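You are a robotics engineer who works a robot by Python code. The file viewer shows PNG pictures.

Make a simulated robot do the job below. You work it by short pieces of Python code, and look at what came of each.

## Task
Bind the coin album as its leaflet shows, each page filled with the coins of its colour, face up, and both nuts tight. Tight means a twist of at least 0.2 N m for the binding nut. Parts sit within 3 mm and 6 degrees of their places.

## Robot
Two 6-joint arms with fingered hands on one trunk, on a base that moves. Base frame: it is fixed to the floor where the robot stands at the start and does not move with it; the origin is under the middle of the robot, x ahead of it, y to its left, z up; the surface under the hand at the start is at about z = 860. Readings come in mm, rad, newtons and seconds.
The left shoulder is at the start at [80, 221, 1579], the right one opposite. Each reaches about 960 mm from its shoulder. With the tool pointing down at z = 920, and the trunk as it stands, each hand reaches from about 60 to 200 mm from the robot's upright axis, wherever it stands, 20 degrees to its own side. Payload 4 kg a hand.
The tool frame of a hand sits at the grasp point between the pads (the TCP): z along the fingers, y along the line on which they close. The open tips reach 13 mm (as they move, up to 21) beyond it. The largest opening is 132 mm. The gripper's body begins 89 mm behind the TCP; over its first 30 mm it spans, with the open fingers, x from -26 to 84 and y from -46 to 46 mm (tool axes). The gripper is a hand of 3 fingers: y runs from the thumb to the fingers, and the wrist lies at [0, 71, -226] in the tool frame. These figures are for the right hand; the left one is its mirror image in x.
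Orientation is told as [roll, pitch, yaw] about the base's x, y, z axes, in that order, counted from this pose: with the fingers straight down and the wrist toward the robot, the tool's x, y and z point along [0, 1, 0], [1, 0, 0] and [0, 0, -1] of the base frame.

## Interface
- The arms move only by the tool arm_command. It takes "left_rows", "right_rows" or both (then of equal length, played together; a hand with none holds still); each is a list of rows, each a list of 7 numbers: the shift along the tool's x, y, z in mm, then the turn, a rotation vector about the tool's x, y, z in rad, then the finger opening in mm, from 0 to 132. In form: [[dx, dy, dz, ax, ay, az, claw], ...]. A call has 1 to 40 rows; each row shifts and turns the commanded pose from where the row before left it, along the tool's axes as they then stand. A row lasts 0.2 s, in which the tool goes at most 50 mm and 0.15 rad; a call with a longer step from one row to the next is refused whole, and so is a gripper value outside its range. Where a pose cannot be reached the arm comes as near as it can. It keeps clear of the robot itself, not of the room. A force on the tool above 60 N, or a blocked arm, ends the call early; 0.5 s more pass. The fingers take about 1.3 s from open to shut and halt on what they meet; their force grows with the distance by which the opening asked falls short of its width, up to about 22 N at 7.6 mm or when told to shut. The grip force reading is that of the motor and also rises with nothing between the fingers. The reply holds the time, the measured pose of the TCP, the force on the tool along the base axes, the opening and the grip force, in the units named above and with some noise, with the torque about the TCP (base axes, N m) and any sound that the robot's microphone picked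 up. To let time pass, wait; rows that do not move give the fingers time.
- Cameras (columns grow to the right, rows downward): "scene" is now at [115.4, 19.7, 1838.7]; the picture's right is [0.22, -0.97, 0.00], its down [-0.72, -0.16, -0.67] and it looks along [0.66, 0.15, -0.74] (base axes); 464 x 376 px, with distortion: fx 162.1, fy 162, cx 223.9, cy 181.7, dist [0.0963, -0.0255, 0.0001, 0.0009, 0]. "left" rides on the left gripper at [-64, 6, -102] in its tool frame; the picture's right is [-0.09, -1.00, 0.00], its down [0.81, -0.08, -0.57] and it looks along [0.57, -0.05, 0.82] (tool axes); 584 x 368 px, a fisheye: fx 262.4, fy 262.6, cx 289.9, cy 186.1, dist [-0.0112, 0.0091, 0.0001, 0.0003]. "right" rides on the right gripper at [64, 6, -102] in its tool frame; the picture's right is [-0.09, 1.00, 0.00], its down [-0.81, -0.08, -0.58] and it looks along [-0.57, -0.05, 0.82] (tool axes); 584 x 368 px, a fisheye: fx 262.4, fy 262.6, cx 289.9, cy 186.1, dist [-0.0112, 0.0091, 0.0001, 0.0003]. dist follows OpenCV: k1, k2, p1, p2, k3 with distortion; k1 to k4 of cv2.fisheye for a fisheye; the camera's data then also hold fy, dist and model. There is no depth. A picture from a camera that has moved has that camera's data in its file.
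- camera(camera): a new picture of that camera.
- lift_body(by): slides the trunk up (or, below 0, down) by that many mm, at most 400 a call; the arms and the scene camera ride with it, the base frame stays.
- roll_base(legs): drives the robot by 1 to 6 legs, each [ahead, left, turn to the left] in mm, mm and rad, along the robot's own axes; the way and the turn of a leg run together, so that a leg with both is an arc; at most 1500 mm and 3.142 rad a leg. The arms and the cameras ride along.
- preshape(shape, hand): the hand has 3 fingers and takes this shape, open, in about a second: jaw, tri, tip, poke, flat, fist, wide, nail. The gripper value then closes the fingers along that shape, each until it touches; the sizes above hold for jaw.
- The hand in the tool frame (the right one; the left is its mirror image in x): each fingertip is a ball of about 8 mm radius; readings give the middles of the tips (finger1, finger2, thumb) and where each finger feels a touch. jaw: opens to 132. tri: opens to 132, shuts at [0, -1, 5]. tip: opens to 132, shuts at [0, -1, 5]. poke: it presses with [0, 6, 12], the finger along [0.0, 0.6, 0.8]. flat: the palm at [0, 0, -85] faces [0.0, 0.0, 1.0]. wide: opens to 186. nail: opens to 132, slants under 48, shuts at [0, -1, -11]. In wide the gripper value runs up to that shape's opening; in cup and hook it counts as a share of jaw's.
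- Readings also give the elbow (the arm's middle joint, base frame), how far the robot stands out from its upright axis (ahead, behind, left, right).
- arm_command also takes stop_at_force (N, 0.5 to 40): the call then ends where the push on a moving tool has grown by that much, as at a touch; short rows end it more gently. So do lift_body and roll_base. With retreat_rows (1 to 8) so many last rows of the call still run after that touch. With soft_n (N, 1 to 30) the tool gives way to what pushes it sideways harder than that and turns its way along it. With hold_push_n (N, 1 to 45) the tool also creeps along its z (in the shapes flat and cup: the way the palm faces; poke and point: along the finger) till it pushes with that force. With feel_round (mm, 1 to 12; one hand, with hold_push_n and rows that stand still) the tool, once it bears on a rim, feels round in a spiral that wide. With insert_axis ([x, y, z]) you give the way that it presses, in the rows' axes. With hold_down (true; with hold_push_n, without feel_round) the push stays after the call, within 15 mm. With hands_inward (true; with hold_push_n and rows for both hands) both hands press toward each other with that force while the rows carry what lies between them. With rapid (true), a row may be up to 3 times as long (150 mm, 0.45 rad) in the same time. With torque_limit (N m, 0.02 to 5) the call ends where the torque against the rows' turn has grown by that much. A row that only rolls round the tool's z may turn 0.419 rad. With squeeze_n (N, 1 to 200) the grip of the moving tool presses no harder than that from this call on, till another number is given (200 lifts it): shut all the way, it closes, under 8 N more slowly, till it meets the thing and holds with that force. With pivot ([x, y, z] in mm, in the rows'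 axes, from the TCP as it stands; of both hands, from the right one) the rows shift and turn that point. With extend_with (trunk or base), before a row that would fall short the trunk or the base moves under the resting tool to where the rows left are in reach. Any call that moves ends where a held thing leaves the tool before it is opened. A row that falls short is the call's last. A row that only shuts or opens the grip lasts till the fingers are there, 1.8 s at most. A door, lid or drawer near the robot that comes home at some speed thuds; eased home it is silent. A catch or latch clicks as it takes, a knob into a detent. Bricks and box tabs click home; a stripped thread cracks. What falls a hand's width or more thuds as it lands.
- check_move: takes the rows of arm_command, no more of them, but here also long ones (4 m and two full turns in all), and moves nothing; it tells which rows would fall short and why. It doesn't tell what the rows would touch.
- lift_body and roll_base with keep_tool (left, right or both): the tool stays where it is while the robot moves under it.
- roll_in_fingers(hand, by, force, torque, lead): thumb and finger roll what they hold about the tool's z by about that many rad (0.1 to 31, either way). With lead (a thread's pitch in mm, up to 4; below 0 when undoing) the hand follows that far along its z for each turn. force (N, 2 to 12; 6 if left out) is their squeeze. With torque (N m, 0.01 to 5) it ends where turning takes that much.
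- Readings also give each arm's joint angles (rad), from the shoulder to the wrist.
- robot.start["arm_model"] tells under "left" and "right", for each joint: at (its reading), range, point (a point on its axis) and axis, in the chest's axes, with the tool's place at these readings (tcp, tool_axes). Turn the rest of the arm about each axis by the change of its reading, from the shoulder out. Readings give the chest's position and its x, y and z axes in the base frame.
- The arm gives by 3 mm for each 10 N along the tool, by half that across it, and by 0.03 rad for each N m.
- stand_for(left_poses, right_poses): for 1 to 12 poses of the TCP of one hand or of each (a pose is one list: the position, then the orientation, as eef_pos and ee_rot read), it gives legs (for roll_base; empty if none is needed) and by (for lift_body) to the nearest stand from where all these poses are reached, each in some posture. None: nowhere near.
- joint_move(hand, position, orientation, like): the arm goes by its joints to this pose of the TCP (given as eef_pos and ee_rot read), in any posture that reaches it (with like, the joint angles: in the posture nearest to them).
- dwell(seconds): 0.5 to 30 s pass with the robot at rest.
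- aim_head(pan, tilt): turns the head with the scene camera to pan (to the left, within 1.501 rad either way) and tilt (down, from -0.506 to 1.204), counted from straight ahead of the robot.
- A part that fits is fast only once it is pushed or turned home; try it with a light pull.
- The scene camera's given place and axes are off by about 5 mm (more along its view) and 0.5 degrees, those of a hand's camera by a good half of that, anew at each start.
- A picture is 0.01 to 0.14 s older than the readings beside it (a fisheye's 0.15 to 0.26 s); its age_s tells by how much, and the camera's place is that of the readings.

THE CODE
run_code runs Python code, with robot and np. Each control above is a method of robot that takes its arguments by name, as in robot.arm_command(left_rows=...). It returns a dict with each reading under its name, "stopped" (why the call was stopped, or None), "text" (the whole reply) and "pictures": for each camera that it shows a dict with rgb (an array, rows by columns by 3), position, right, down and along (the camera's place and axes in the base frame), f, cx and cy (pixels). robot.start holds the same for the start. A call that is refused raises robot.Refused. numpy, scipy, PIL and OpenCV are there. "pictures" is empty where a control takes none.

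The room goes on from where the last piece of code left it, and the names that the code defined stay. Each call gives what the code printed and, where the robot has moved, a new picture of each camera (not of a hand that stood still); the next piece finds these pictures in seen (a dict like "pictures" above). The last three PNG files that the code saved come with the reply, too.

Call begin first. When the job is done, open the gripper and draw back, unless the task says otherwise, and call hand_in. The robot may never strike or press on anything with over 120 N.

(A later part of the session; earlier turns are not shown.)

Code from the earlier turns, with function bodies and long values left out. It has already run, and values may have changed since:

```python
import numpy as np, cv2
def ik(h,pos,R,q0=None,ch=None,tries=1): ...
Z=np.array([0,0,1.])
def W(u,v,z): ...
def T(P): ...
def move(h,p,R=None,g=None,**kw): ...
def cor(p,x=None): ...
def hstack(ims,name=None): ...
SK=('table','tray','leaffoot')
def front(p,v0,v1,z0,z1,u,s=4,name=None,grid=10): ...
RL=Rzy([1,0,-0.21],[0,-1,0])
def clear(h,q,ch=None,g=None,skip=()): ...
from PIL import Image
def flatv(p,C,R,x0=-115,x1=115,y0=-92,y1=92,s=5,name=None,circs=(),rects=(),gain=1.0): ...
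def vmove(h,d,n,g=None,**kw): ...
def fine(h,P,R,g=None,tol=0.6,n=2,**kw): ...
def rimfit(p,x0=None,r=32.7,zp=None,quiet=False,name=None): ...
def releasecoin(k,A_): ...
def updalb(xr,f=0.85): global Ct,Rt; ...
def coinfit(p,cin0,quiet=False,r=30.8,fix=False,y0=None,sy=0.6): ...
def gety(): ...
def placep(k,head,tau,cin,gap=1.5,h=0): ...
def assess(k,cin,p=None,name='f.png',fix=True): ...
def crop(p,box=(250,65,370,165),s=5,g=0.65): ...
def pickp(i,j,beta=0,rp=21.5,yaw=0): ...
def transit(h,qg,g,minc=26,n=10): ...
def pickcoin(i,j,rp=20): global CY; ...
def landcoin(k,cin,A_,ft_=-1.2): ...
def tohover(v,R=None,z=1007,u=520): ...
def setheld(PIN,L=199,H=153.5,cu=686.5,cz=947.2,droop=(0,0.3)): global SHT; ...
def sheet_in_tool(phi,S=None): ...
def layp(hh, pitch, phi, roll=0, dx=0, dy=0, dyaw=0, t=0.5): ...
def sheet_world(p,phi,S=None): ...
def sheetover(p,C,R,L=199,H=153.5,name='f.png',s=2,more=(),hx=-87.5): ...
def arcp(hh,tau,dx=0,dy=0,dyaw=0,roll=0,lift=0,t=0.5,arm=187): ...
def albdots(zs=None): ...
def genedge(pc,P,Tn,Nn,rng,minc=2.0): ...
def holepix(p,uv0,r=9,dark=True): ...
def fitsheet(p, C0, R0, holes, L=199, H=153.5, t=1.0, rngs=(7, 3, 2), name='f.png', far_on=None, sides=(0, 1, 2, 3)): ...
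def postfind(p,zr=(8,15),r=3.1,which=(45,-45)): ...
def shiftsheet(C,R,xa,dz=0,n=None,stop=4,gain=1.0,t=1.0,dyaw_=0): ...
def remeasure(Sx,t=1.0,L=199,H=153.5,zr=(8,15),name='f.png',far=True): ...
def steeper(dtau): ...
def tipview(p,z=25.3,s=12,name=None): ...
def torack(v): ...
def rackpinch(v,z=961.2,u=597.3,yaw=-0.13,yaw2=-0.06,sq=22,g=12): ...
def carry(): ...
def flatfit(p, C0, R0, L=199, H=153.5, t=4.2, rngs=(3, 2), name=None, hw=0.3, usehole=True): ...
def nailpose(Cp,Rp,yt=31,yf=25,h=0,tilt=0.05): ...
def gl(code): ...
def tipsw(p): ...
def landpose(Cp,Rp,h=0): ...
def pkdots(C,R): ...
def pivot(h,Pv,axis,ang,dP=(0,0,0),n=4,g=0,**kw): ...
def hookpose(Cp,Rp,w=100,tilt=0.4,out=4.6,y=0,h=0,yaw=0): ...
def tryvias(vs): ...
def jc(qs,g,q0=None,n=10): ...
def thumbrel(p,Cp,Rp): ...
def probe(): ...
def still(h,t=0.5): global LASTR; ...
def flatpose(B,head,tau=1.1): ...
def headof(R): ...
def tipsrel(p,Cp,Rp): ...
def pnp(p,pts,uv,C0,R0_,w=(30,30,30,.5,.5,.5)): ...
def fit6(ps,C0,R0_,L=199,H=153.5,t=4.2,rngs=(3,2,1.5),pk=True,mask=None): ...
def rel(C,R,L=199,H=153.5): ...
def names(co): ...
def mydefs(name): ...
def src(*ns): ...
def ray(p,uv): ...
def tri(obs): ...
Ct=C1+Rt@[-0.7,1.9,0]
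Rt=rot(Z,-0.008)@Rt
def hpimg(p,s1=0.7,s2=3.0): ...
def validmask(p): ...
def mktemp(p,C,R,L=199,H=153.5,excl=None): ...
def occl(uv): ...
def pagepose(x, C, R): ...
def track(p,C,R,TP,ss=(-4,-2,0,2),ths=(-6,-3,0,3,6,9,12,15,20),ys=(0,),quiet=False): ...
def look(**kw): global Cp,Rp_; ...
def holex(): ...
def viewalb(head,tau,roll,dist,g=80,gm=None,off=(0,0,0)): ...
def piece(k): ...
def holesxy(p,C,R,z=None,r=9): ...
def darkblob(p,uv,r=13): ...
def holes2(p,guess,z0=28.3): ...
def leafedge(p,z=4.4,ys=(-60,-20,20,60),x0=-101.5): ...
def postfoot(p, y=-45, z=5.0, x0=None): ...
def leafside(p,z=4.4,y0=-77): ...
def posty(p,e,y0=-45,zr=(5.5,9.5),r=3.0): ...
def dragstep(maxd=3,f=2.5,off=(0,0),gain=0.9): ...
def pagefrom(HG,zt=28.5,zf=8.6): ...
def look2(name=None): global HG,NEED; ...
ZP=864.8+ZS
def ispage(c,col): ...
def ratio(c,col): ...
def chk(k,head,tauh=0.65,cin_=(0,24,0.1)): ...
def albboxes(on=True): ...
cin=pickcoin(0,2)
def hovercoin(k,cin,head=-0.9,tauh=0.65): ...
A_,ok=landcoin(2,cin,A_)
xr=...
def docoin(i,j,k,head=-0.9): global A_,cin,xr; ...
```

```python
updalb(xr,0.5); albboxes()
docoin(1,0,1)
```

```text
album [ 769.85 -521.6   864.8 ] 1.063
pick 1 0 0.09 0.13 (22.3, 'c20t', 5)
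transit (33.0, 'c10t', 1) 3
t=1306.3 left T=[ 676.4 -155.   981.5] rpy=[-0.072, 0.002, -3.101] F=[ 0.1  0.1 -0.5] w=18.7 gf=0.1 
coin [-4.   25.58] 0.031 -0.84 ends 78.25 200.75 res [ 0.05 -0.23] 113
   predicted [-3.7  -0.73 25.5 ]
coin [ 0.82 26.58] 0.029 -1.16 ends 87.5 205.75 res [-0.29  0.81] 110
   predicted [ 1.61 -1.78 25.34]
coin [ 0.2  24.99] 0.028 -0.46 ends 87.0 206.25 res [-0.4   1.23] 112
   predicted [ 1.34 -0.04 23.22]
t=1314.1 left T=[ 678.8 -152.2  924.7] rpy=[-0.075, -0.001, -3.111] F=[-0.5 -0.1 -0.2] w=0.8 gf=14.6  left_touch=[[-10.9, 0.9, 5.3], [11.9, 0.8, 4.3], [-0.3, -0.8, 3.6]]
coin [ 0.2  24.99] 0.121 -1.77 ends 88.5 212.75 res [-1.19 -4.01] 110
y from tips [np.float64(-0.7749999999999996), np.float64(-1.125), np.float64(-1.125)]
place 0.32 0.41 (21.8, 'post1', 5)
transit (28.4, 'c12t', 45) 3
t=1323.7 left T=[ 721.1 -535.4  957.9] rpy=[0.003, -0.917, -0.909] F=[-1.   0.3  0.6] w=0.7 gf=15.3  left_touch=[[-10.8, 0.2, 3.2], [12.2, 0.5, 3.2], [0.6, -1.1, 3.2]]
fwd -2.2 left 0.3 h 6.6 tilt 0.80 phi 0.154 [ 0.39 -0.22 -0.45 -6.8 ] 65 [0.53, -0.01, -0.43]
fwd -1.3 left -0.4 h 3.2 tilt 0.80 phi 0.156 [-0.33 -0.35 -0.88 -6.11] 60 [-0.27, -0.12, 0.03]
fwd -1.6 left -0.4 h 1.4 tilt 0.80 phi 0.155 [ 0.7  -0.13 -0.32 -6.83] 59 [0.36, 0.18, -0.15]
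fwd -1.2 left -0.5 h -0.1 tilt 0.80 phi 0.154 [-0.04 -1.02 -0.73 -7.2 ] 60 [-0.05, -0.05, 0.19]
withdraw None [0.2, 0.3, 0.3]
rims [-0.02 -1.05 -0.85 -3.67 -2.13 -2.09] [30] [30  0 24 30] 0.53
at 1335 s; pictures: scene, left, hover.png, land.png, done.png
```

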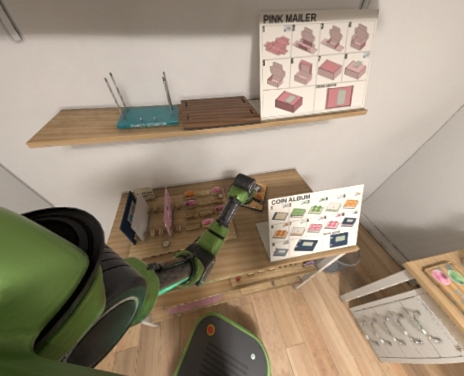

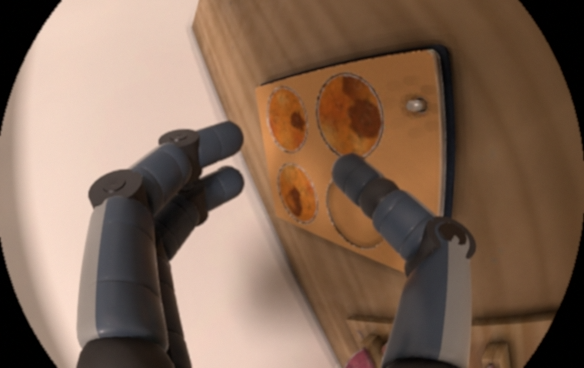

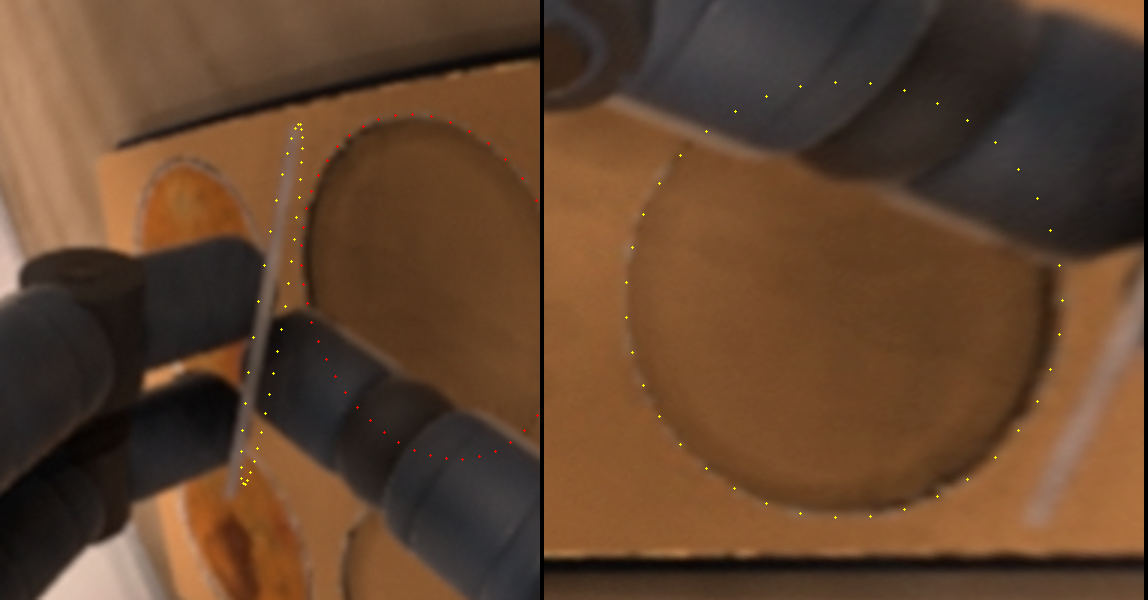

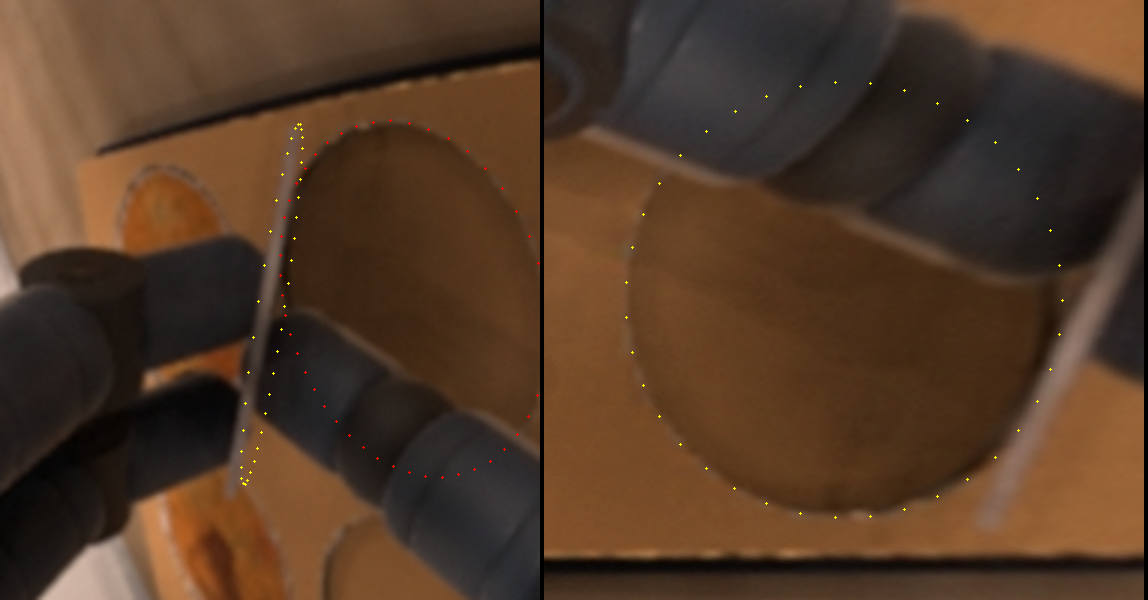

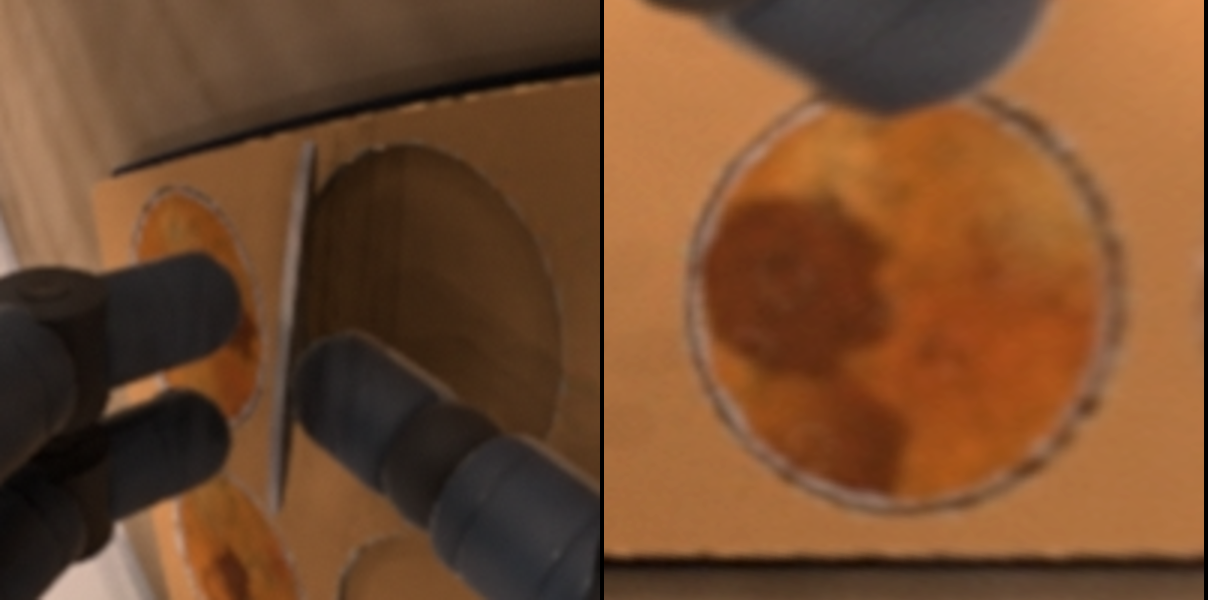

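```python
updalb(xr,0.5); albboxes()
docoin(3,0,0,head=-1.02)
```

```text
album [ 769.58 -522.06  864.8 ] 1.062
pick 3 0 0.05 0.09 (27.5, 'c20t', 4)
transit (26.7, 'c32t', 2) 1
t=1340.3 left T=[ 812.9 -151.5  982.7] rpy=[-0.079, -0.007, -3.11] F=[-0.4  0.  -0.8] w=17.4 gf=0.1 
coin [-1.99 26.09] 0.029 -1.27 ends 81.75 203.5 res [ 0.42 -0.38] 111
   predicted [-0.6  -1.04 25.91]
coin [-0.37 25.44] 0.029 -0.84 ends 85.75 205.5 res [-0.39  0.68] 112
   predicted [-0.15  0.64 24.49]
t=1346.7 left T=[ 814.2 -151.1  925.5] rpy=[-0.084, 0.002, -3.11] F=[-0.5  0.3  0.2] w=0.0 gf=15.4  left_touch=[[-11.7, 1.9, 4.6], [12.0, 1.8, 4.9], [0.2, 0.2, 3.8]]
coin [-0.37 25.44] 0.053 0.37 ends 86.25 210.25 res [-1.12 -3.42] 111
y from tips [np.float64(0.32500000000000007), np.float64(0.12500000000000033), np.float64(0.12500000000000033)]
place 0.28 0.38 (15.7, 'post0', 5)
transit (19.5, 'shelf', 13) 3
t=1356.3 left T=[ 758.9 -464.6  956.5] rpy=[-0.001, -0.919, -1.021] F=[ 0.2  0.1 -0.9] w=0.0 gf=15.0  left_touch=[[-11.2, 1.9, 4.5], [11.4, 2.2, 5.3], [-0.4, -0.2, 3.2]]
fwd -0.8 left -0.9 h 6.4 tilt 0.71 phi 0.059 [-0.2  -0.29 -0.31  9.15] 24 [0.09, 0.31, 0.07]
fwd -2.8 left 0.1 h 4.2 tilt 0.71 phi 0.060 [ 0.46  1.05 -1.16  9.02] 21 [0.13, 0.26, 0.01]
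fwd -0.8 left -0.0 h 1.0 tilt 0.71 phi 0.060 [ 0.01  0.97 -0.33  8.56] 21 [-0.48, 0.18, 0.09]
fwd -1.5 left 0.1 h 0.3 tilt 0.71 phi 0.060 [0.51 0.02 0.28 8.04] 20 [-0.23, -0.13, -0.12]
withdraw None [0.2, 0.1, -0.2]
rims [ 2.6  -0.09 -0.6  -5.58 -1.33  0.31] [] [30  0 24 10] 0.23
at 1367 s; pictures: scene, left, hover.png, land.png, done.png
```

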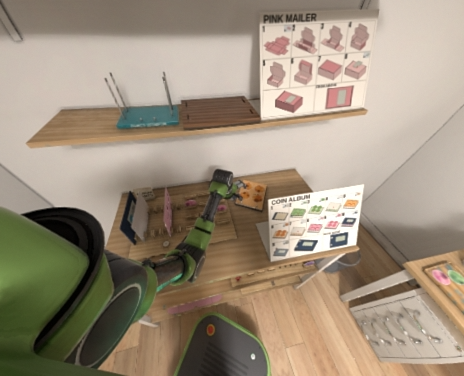

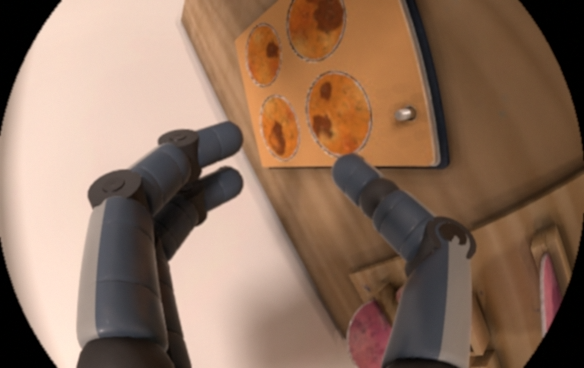

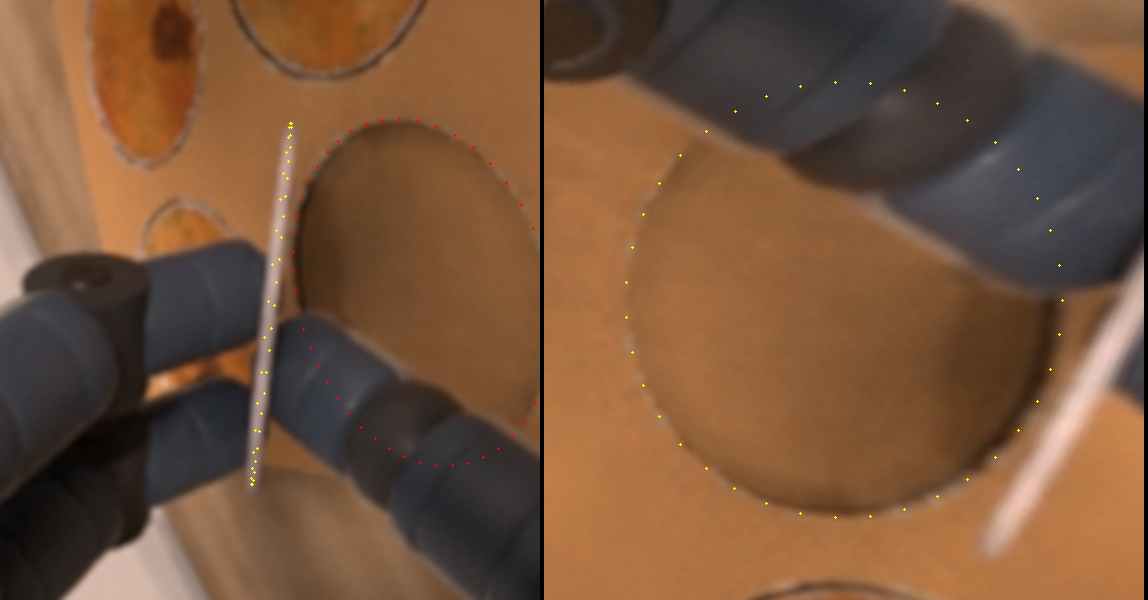

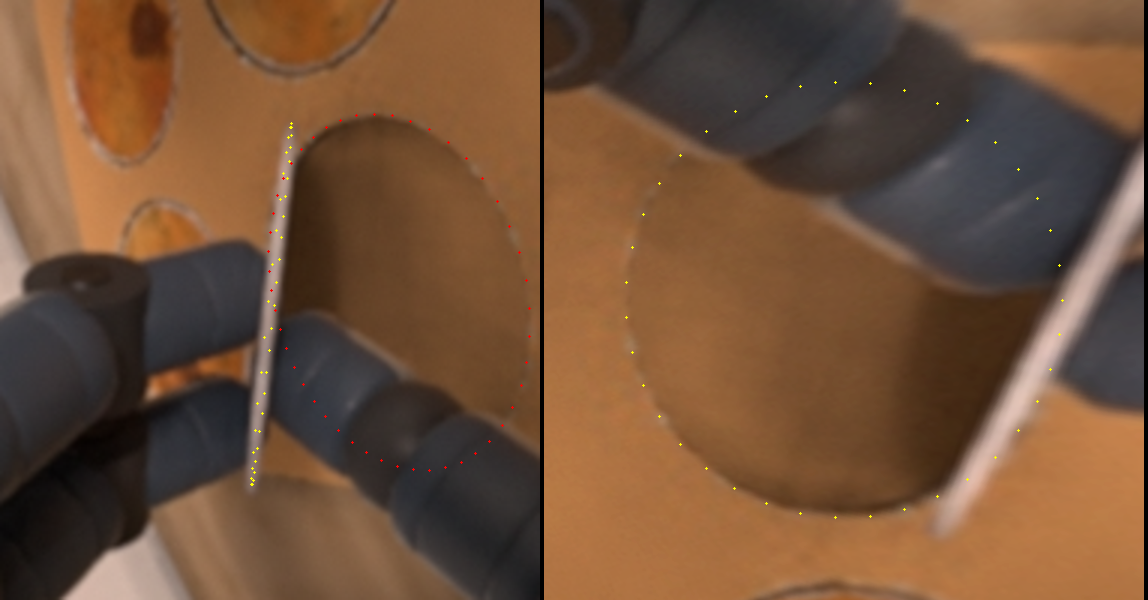

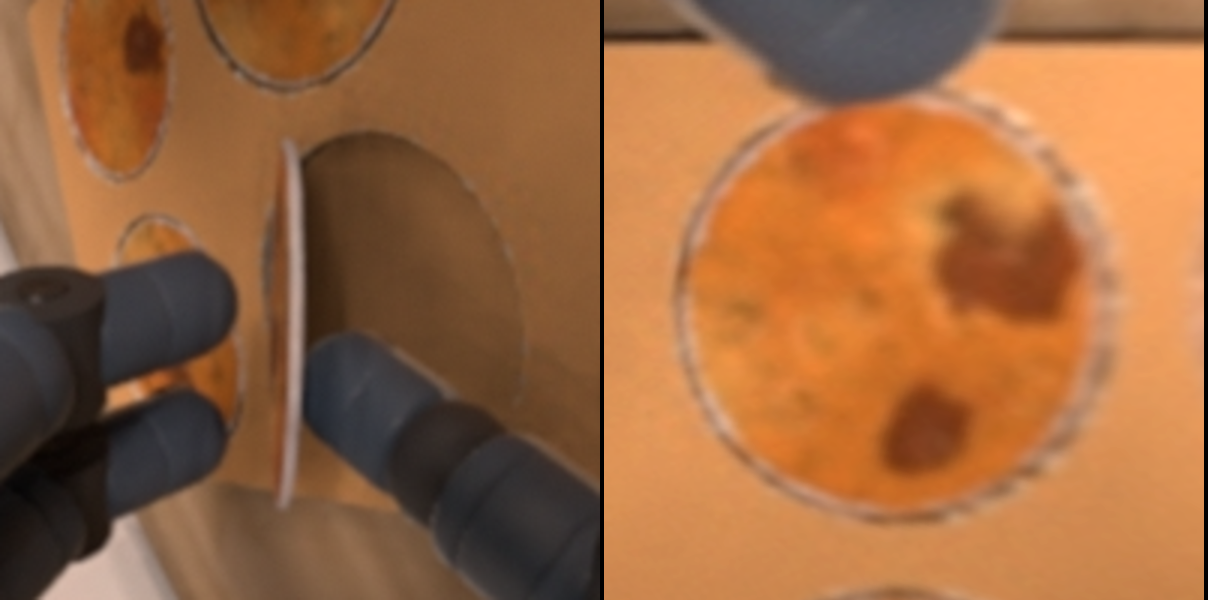

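```python
vmove('left',Z*20,1,g=60,quiet=True)
pa=viewalb(-0.8,0.75,-0.9,205); xr,Cs,Rk_,_=rimfit(pa); updalb(xr)
pb=viewalb(-0.9,0.55,0.0,270)
hstack([flatv(p,Ct+Z*(ZP-864.8),Rt,-110,110,-88,88,s=4,gain=1.25) for p in (pa,pb)],'f.png'); tipview(pa,name='g.png');
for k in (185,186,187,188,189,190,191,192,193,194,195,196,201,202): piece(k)
```

```text
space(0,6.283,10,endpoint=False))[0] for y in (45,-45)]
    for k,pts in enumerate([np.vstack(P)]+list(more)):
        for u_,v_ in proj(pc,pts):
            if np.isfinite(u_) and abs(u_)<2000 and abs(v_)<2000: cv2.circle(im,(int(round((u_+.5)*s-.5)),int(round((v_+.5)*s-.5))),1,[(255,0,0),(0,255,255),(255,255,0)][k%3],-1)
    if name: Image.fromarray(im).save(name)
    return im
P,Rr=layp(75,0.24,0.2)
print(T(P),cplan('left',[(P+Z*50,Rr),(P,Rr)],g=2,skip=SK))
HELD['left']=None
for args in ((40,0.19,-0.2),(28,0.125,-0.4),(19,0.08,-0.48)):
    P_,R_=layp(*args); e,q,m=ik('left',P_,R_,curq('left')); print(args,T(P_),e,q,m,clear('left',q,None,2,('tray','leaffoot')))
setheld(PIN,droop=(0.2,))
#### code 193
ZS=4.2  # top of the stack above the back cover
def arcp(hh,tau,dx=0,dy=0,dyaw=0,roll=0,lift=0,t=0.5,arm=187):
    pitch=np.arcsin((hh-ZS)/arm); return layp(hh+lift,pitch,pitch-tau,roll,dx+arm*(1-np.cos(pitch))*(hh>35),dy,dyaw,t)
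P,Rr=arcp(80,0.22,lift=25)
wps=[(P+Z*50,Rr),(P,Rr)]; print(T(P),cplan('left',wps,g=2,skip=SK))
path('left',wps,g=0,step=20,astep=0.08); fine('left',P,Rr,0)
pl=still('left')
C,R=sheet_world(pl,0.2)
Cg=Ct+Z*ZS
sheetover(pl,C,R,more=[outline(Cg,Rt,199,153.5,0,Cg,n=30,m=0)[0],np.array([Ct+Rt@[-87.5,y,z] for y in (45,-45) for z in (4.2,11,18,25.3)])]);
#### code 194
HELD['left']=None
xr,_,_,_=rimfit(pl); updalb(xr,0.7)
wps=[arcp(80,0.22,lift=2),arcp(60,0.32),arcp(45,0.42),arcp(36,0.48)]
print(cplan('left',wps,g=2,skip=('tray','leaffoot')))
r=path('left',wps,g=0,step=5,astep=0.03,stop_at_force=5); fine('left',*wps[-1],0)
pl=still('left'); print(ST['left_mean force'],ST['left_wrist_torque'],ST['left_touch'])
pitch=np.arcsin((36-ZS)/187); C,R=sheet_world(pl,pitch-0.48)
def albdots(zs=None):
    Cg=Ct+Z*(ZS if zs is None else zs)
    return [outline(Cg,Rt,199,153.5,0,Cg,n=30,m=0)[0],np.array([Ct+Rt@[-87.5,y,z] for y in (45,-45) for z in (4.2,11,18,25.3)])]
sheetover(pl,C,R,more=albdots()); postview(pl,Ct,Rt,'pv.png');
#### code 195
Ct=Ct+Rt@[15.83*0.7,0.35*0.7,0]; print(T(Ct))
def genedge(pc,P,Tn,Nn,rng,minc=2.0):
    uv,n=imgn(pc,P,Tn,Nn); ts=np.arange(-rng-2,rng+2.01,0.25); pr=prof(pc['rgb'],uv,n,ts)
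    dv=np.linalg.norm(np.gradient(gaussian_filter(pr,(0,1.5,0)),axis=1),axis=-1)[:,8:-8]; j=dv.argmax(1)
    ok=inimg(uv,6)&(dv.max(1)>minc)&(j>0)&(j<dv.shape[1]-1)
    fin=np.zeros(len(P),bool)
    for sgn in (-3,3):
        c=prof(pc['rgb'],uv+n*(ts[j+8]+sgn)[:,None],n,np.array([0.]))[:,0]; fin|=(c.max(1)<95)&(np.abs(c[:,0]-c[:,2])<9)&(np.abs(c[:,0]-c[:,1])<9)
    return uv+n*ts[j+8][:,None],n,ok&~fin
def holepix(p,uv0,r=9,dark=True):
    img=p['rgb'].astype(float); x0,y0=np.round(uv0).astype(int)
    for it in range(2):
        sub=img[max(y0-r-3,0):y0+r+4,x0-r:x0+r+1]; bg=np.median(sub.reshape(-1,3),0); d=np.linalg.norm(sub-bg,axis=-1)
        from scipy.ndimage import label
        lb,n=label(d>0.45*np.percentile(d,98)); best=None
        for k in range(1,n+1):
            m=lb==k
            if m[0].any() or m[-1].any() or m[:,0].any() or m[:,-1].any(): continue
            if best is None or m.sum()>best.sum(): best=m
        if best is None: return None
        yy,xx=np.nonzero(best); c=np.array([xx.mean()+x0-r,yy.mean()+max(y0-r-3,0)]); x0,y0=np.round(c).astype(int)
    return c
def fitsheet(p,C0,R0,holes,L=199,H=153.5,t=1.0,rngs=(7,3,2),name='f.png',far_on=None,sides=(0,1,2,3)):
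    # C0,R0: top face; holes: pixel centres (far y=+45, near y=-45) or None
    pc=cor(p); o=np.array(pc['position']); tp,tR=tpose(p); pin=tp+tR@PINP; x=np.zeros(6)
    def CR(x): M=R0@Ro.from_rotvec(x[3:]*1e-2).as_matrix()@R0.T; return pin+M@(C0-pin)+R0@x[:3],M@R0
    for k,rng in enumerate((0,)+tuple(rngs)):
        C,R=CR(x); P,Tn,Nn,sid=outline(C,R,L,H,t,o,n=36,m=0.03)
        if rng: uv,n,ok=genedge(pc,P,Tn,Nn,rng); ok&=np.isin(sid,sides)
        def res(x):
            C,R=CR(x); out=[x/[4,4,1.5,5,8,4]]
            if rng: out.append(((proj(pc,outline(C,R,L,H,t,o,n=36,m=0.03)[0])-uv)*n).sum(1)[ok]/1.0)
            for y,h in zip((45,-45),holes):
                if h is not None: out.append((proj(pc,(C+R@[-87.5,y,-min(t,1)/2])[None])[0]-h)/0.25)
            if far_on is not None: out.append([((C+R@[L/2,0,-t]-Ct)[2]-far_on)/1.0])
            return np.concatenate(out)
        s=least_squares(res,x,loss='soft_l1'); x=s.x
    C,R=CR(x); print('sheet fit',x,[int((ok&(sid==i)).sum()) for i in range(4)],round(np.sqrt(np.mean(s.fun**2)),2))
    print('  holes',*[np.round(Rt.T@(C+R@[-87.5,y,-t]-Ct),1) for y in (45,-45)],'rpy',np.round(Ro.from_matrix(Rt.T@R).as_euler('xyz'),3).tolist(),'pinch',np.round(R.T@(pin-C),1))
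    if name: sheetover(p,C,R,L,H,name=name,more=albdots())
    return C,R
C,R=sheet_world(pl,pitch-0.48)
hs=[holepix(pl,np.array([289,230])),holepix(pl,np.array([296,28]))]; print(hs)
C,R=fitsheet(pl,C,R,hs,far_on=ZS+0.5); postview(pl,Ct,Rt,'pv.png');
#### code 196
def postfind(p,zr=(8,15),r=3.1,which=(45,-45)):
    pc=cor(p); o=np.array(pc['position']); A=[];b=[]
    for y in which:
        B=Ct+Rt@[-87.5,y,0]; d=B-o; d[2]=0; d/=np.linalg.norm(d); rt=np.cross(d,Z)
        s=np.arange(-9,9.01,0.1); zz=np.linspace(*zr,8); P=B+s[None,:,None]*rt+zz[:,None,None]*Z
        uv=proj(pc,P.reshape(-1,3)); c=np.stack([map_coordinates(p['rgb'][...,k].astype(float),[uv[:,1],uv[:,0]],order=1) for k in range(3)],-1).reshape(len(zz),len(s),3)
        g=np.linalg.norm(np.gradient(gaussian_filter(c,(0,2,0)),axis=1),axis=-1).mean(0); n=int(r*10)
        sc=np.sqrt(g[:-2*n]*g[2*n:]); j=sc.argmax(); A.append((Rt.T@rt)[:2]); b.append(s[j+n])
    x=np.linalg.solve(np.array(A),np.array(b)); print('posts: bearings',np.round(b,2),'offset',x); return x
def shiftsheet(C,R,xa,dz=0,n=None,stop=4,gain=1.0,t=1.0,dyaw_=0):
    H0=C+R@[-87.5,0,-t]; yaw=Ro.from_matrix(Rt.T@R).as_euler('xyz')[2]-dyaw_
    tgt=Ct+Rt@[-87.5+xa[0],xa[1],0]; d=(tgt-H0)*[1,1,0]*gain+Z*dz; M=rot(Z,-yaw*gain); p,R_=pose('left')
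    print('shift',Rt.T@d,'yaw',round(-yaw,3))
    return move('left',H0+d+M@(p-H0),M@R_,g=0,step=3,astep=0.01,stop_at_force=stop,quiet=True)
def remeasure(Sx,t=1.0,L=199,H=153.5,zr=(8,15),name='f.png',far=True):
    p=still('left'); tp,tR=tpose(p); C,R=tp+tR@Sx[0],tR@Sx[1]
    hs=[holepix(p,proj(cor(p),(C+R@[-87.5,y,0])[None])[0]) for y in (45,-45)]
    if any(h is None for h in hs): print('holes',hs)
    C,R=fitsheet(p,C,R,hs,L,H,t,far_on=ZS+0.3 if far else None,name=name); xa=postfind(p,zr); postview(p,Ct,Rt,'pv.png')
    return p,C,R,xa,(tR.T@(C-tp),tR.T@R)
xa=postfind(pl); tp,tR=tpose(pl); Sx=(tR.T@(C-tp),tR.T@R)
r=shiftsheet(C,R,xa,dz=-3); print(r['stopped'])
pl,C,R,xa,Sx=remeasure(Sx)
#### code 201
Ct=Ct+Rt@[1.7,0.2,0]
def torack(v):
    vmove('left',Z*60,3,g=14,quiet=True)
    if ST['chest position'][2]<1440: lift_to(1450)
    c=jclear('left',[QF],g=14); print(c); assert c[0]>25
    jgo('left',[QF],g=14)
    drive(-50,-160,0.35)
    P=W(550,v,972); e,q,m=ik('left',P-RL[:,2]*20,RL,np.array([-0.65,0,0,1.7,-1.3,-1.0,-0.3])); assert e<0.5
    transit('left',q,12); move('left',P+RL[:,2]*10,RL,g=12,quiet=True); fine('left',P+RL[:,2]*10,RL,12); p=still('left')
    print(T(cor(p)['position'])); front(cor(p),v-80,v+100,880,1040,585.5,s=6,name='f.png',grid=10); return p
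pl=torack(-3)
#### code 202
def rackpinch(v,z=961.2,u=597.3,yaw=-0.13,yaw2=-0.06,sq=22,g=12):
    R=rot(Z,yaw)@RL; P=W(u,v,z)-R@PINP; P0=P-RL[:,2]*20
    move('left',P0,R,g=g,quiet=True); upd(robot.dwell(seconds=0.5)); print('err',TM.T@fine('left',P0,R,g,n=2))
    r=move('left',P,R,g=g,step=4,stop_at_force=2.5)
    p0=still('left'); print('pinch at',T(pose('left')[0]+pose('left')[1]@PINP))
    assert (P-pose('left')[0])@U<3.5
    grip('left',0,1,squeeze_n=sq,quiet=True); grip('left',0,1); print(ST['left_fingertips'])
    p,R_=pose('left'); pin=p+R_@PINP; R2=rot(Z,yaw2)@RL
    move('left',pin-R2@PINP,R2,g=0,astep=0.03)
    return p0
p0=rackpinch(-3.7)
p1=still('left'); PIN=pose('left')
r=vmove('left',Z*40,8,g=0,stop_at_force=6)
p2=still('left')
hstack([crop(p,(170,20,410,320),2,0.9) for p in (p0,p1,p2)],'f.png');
at 1373 s; pictures: scene, left, f.png, g.png
```

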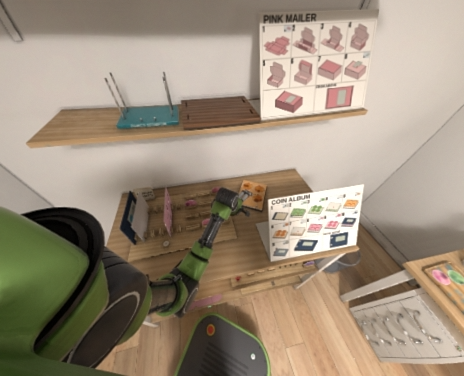

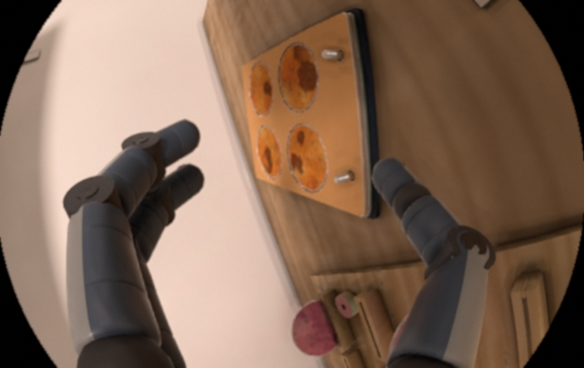

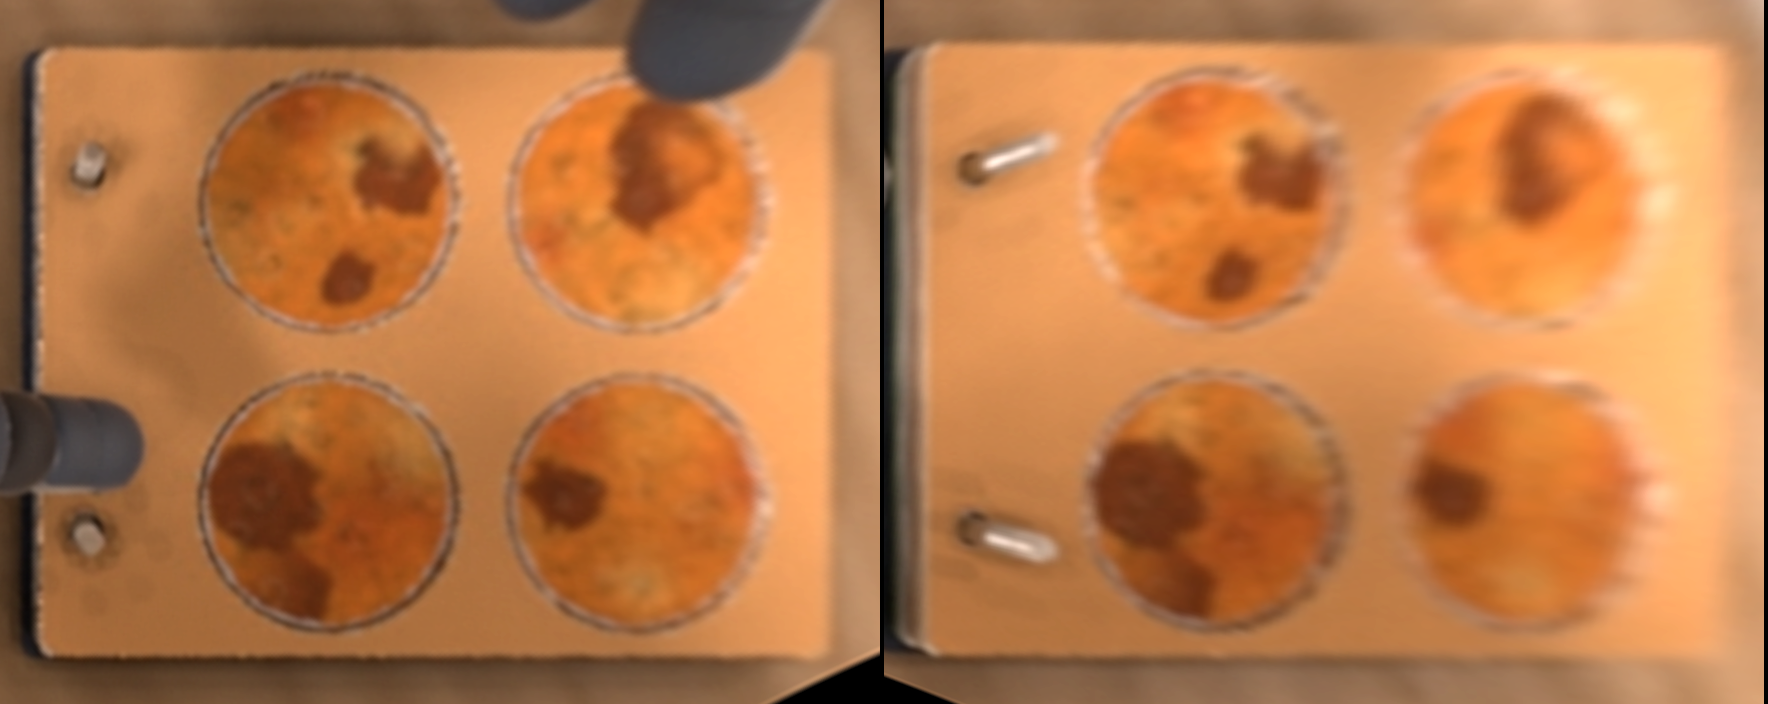

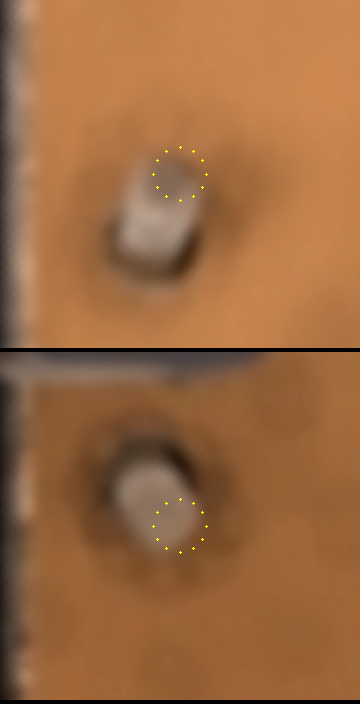

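```python
Ct=Ct+Rt@[-1.0,0,0]; albboxes()
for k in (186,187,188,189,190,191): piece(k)
src('sheet_in_tool','sheet_world')
```

```text
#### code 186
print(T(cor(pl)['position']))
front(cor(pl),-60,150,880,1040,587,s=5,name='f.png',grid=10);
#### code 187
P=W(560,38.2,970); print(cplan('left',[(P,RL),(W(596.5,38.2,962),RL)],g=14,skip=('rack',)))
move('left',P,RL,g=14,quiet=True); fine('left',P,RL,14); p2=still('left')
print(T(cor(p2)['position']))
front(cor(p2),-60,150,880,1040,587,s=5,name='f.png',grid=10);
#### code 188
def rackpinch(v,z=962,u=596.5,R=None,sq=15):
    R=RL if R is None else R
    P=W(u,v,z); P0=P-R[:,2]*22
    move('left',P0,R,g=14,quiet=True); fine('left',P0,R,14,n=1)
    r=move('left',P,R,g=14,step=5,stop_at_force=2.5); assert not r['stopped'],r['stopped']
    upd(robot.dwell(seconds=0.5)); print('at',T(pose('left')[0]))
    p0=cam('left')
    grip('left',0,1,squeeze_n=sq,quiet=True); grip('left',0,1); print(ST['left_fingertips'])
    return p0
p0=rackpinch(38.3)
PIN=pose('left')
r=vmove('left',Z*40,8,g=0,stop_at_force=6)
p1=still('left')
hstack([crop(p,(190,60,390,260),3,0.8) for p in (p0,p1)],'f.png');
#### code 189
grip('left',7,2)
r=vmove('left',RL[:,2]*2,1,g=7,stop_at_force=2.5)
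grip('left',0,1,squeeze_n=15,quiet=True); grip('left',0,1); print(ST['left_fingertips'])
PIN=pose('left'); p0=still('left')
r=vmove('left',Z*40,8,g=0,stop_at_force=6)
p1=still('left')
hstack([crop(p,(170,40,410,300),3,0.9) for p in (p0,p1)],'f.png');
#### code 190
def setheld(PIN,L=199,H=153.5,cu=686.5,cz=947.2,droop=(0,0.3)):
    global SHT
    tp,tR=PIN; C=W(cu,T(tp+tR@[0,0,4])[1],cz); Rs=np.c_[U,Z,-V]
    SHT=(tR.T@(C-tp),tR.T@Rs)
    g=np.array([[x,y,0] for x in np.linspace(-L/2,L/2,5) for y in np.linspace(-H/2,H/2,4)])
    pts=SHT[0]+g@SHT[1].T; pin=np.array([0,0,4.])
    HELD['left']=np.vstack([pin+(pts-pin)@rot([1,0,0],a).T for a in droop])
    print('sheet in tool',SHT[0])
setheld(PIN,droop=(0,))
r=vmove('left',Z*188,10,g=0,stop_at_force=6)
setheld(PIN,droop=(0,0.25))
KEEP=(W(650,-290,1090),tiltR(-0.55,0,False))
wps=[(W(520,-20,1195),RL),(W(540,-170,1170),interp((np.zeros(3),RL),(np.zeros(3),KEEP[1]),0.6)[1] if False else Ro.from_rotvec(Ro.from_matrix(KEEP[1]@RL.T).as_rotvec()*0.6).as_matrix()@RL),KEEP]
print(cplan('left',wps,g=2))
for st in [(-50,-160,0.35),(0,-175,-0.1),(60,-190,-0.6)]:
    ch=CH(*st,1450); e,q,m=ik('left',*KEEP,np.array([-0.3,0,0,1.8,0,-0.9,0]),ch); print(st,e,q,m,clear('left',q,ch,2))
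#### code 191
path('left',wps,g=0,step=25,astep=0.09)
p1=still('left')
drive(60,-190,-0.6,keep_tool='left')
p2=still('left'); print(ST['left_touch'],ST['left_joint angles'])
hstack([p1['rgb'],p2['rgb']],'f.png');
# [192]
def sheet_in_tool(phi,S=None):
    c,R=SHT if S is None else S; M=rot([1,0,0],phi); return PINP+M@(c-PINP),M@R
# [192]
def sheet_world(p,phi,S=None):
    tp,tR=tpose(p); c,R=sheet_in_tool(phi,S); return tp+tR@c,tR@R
at 1373 s; pictures: none, as the robot has not moved
```

```python
src('spheres','handpts')
pl=torack(78)
Image.fromarray(pl['rgb']).resize((1168,736),Image.BICUBIC).save('a.png')
```

```text
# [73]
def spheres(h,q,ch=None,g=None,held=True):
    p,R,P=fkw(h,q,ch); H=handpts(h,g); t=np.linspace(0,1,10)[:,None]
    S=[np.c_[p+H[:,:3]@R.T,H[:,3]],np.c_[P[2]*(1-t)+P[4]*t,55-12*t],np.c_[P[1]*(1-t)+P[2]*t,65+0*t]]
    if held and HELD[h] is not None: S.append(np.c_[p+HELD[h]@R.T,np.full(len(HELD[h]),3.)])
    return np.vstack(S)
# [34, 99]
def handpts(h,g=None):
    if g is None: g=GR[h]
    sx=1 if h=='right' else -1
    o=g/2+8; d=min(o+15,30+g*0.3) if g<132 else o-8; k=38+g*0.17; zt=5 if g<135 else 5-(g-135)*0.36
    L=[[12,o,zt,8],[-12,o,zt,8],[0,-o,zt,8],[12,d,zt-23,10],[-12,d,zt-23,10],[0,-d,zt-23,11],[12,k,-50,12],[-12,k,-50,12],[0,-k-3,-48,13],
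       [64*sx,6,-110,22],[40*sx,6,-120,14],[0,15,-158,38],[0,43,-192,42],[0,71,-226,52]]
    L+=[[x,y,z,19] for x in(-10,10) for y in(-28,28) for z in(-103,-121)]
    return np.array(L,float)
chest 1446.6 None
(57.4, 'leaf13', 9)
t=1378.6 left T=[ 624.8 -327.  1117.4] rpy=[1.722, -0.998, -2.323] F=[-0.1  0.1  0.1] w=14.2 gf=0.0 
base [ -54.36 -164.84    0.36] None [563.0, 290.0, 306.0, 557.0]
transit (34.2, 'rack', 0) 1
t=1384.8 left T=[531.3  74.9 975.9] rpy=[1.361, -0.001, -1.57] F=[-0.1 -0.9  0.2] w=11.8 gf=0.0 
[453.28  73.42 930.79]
at 1388 s; pictures: scene, right, left, f.png, a.png
```

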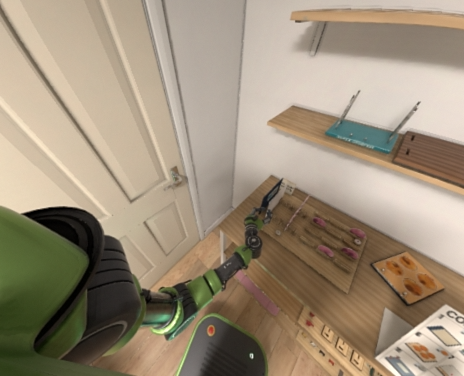

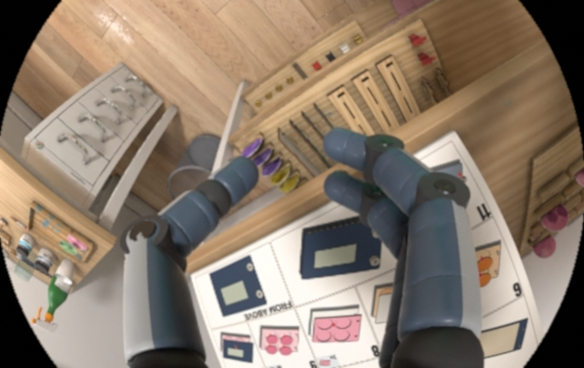

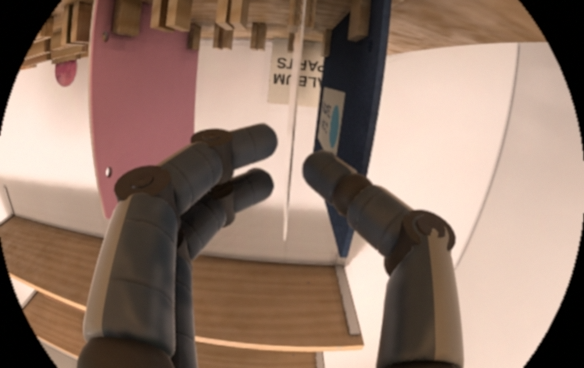

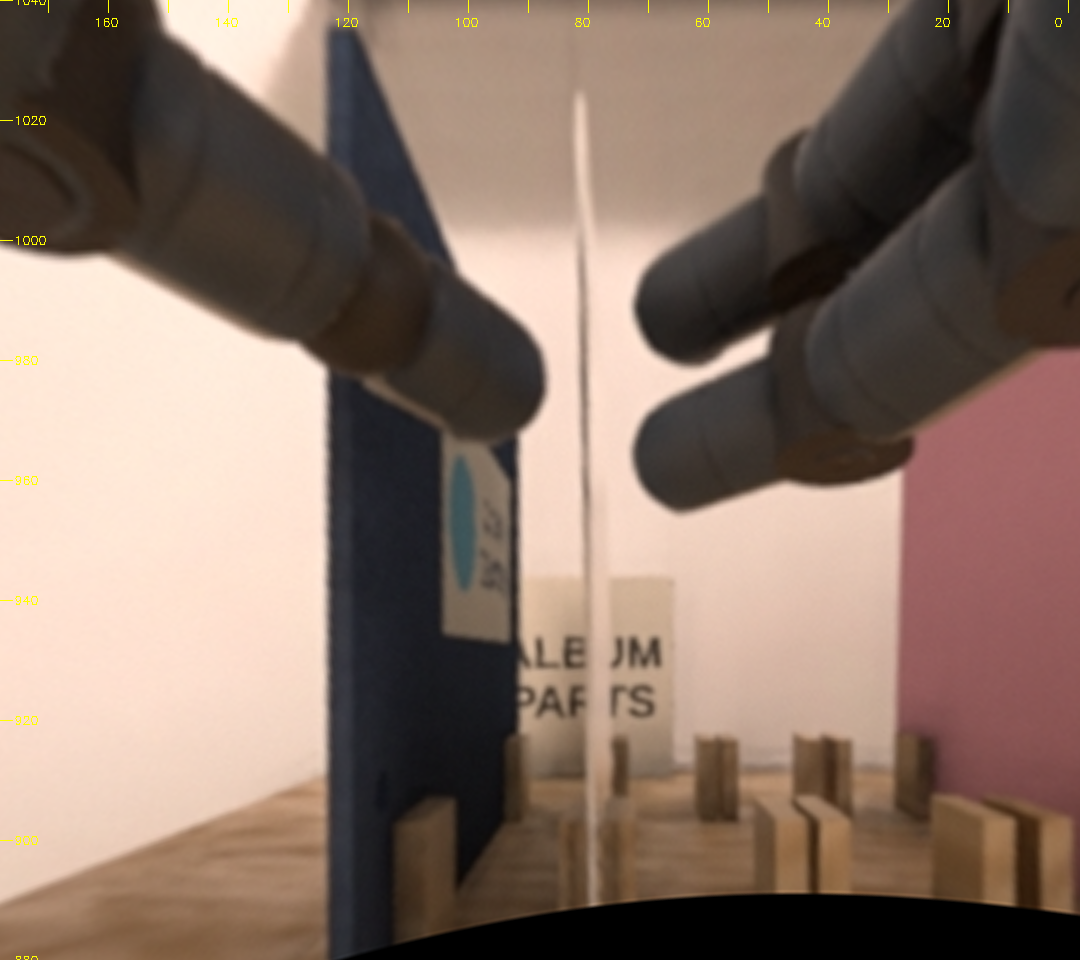

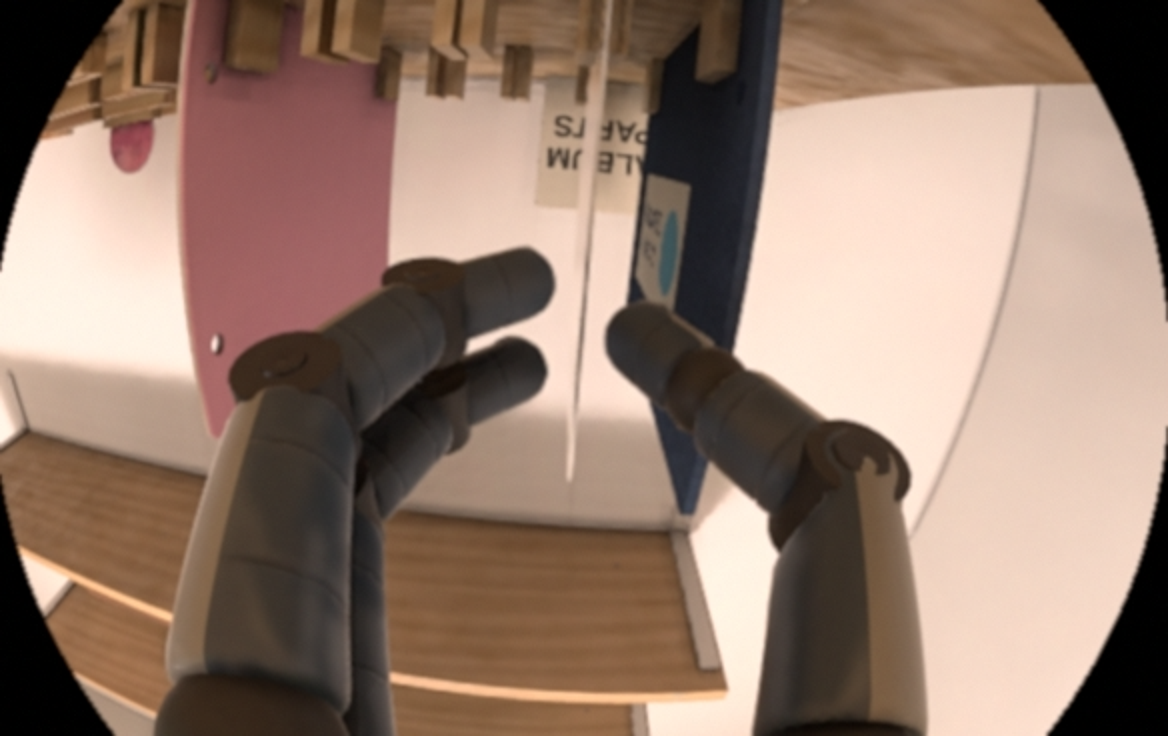

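```python
P=W(555,33,972); move('left',P,RL,g=12,quiet=True); fine('left',P,RL,12); pm=still('left')
print(T(cor(pm)['position']),T(cor(pl)['position']))
from PIL import ImageDraw
a=front(cor(pl),60,140,900,1040,585.5,s=6,name=None,grid=10); b=front(cor(pm),60,140,900,1040,585.5,s=6,name=None,grid=10)
hstack([a,b],'f.png');
```

```text
[449.6   29.73 932.12] [453.28  73.42 930.79]
at 1391 s; pictures: scene, left, f.png
```

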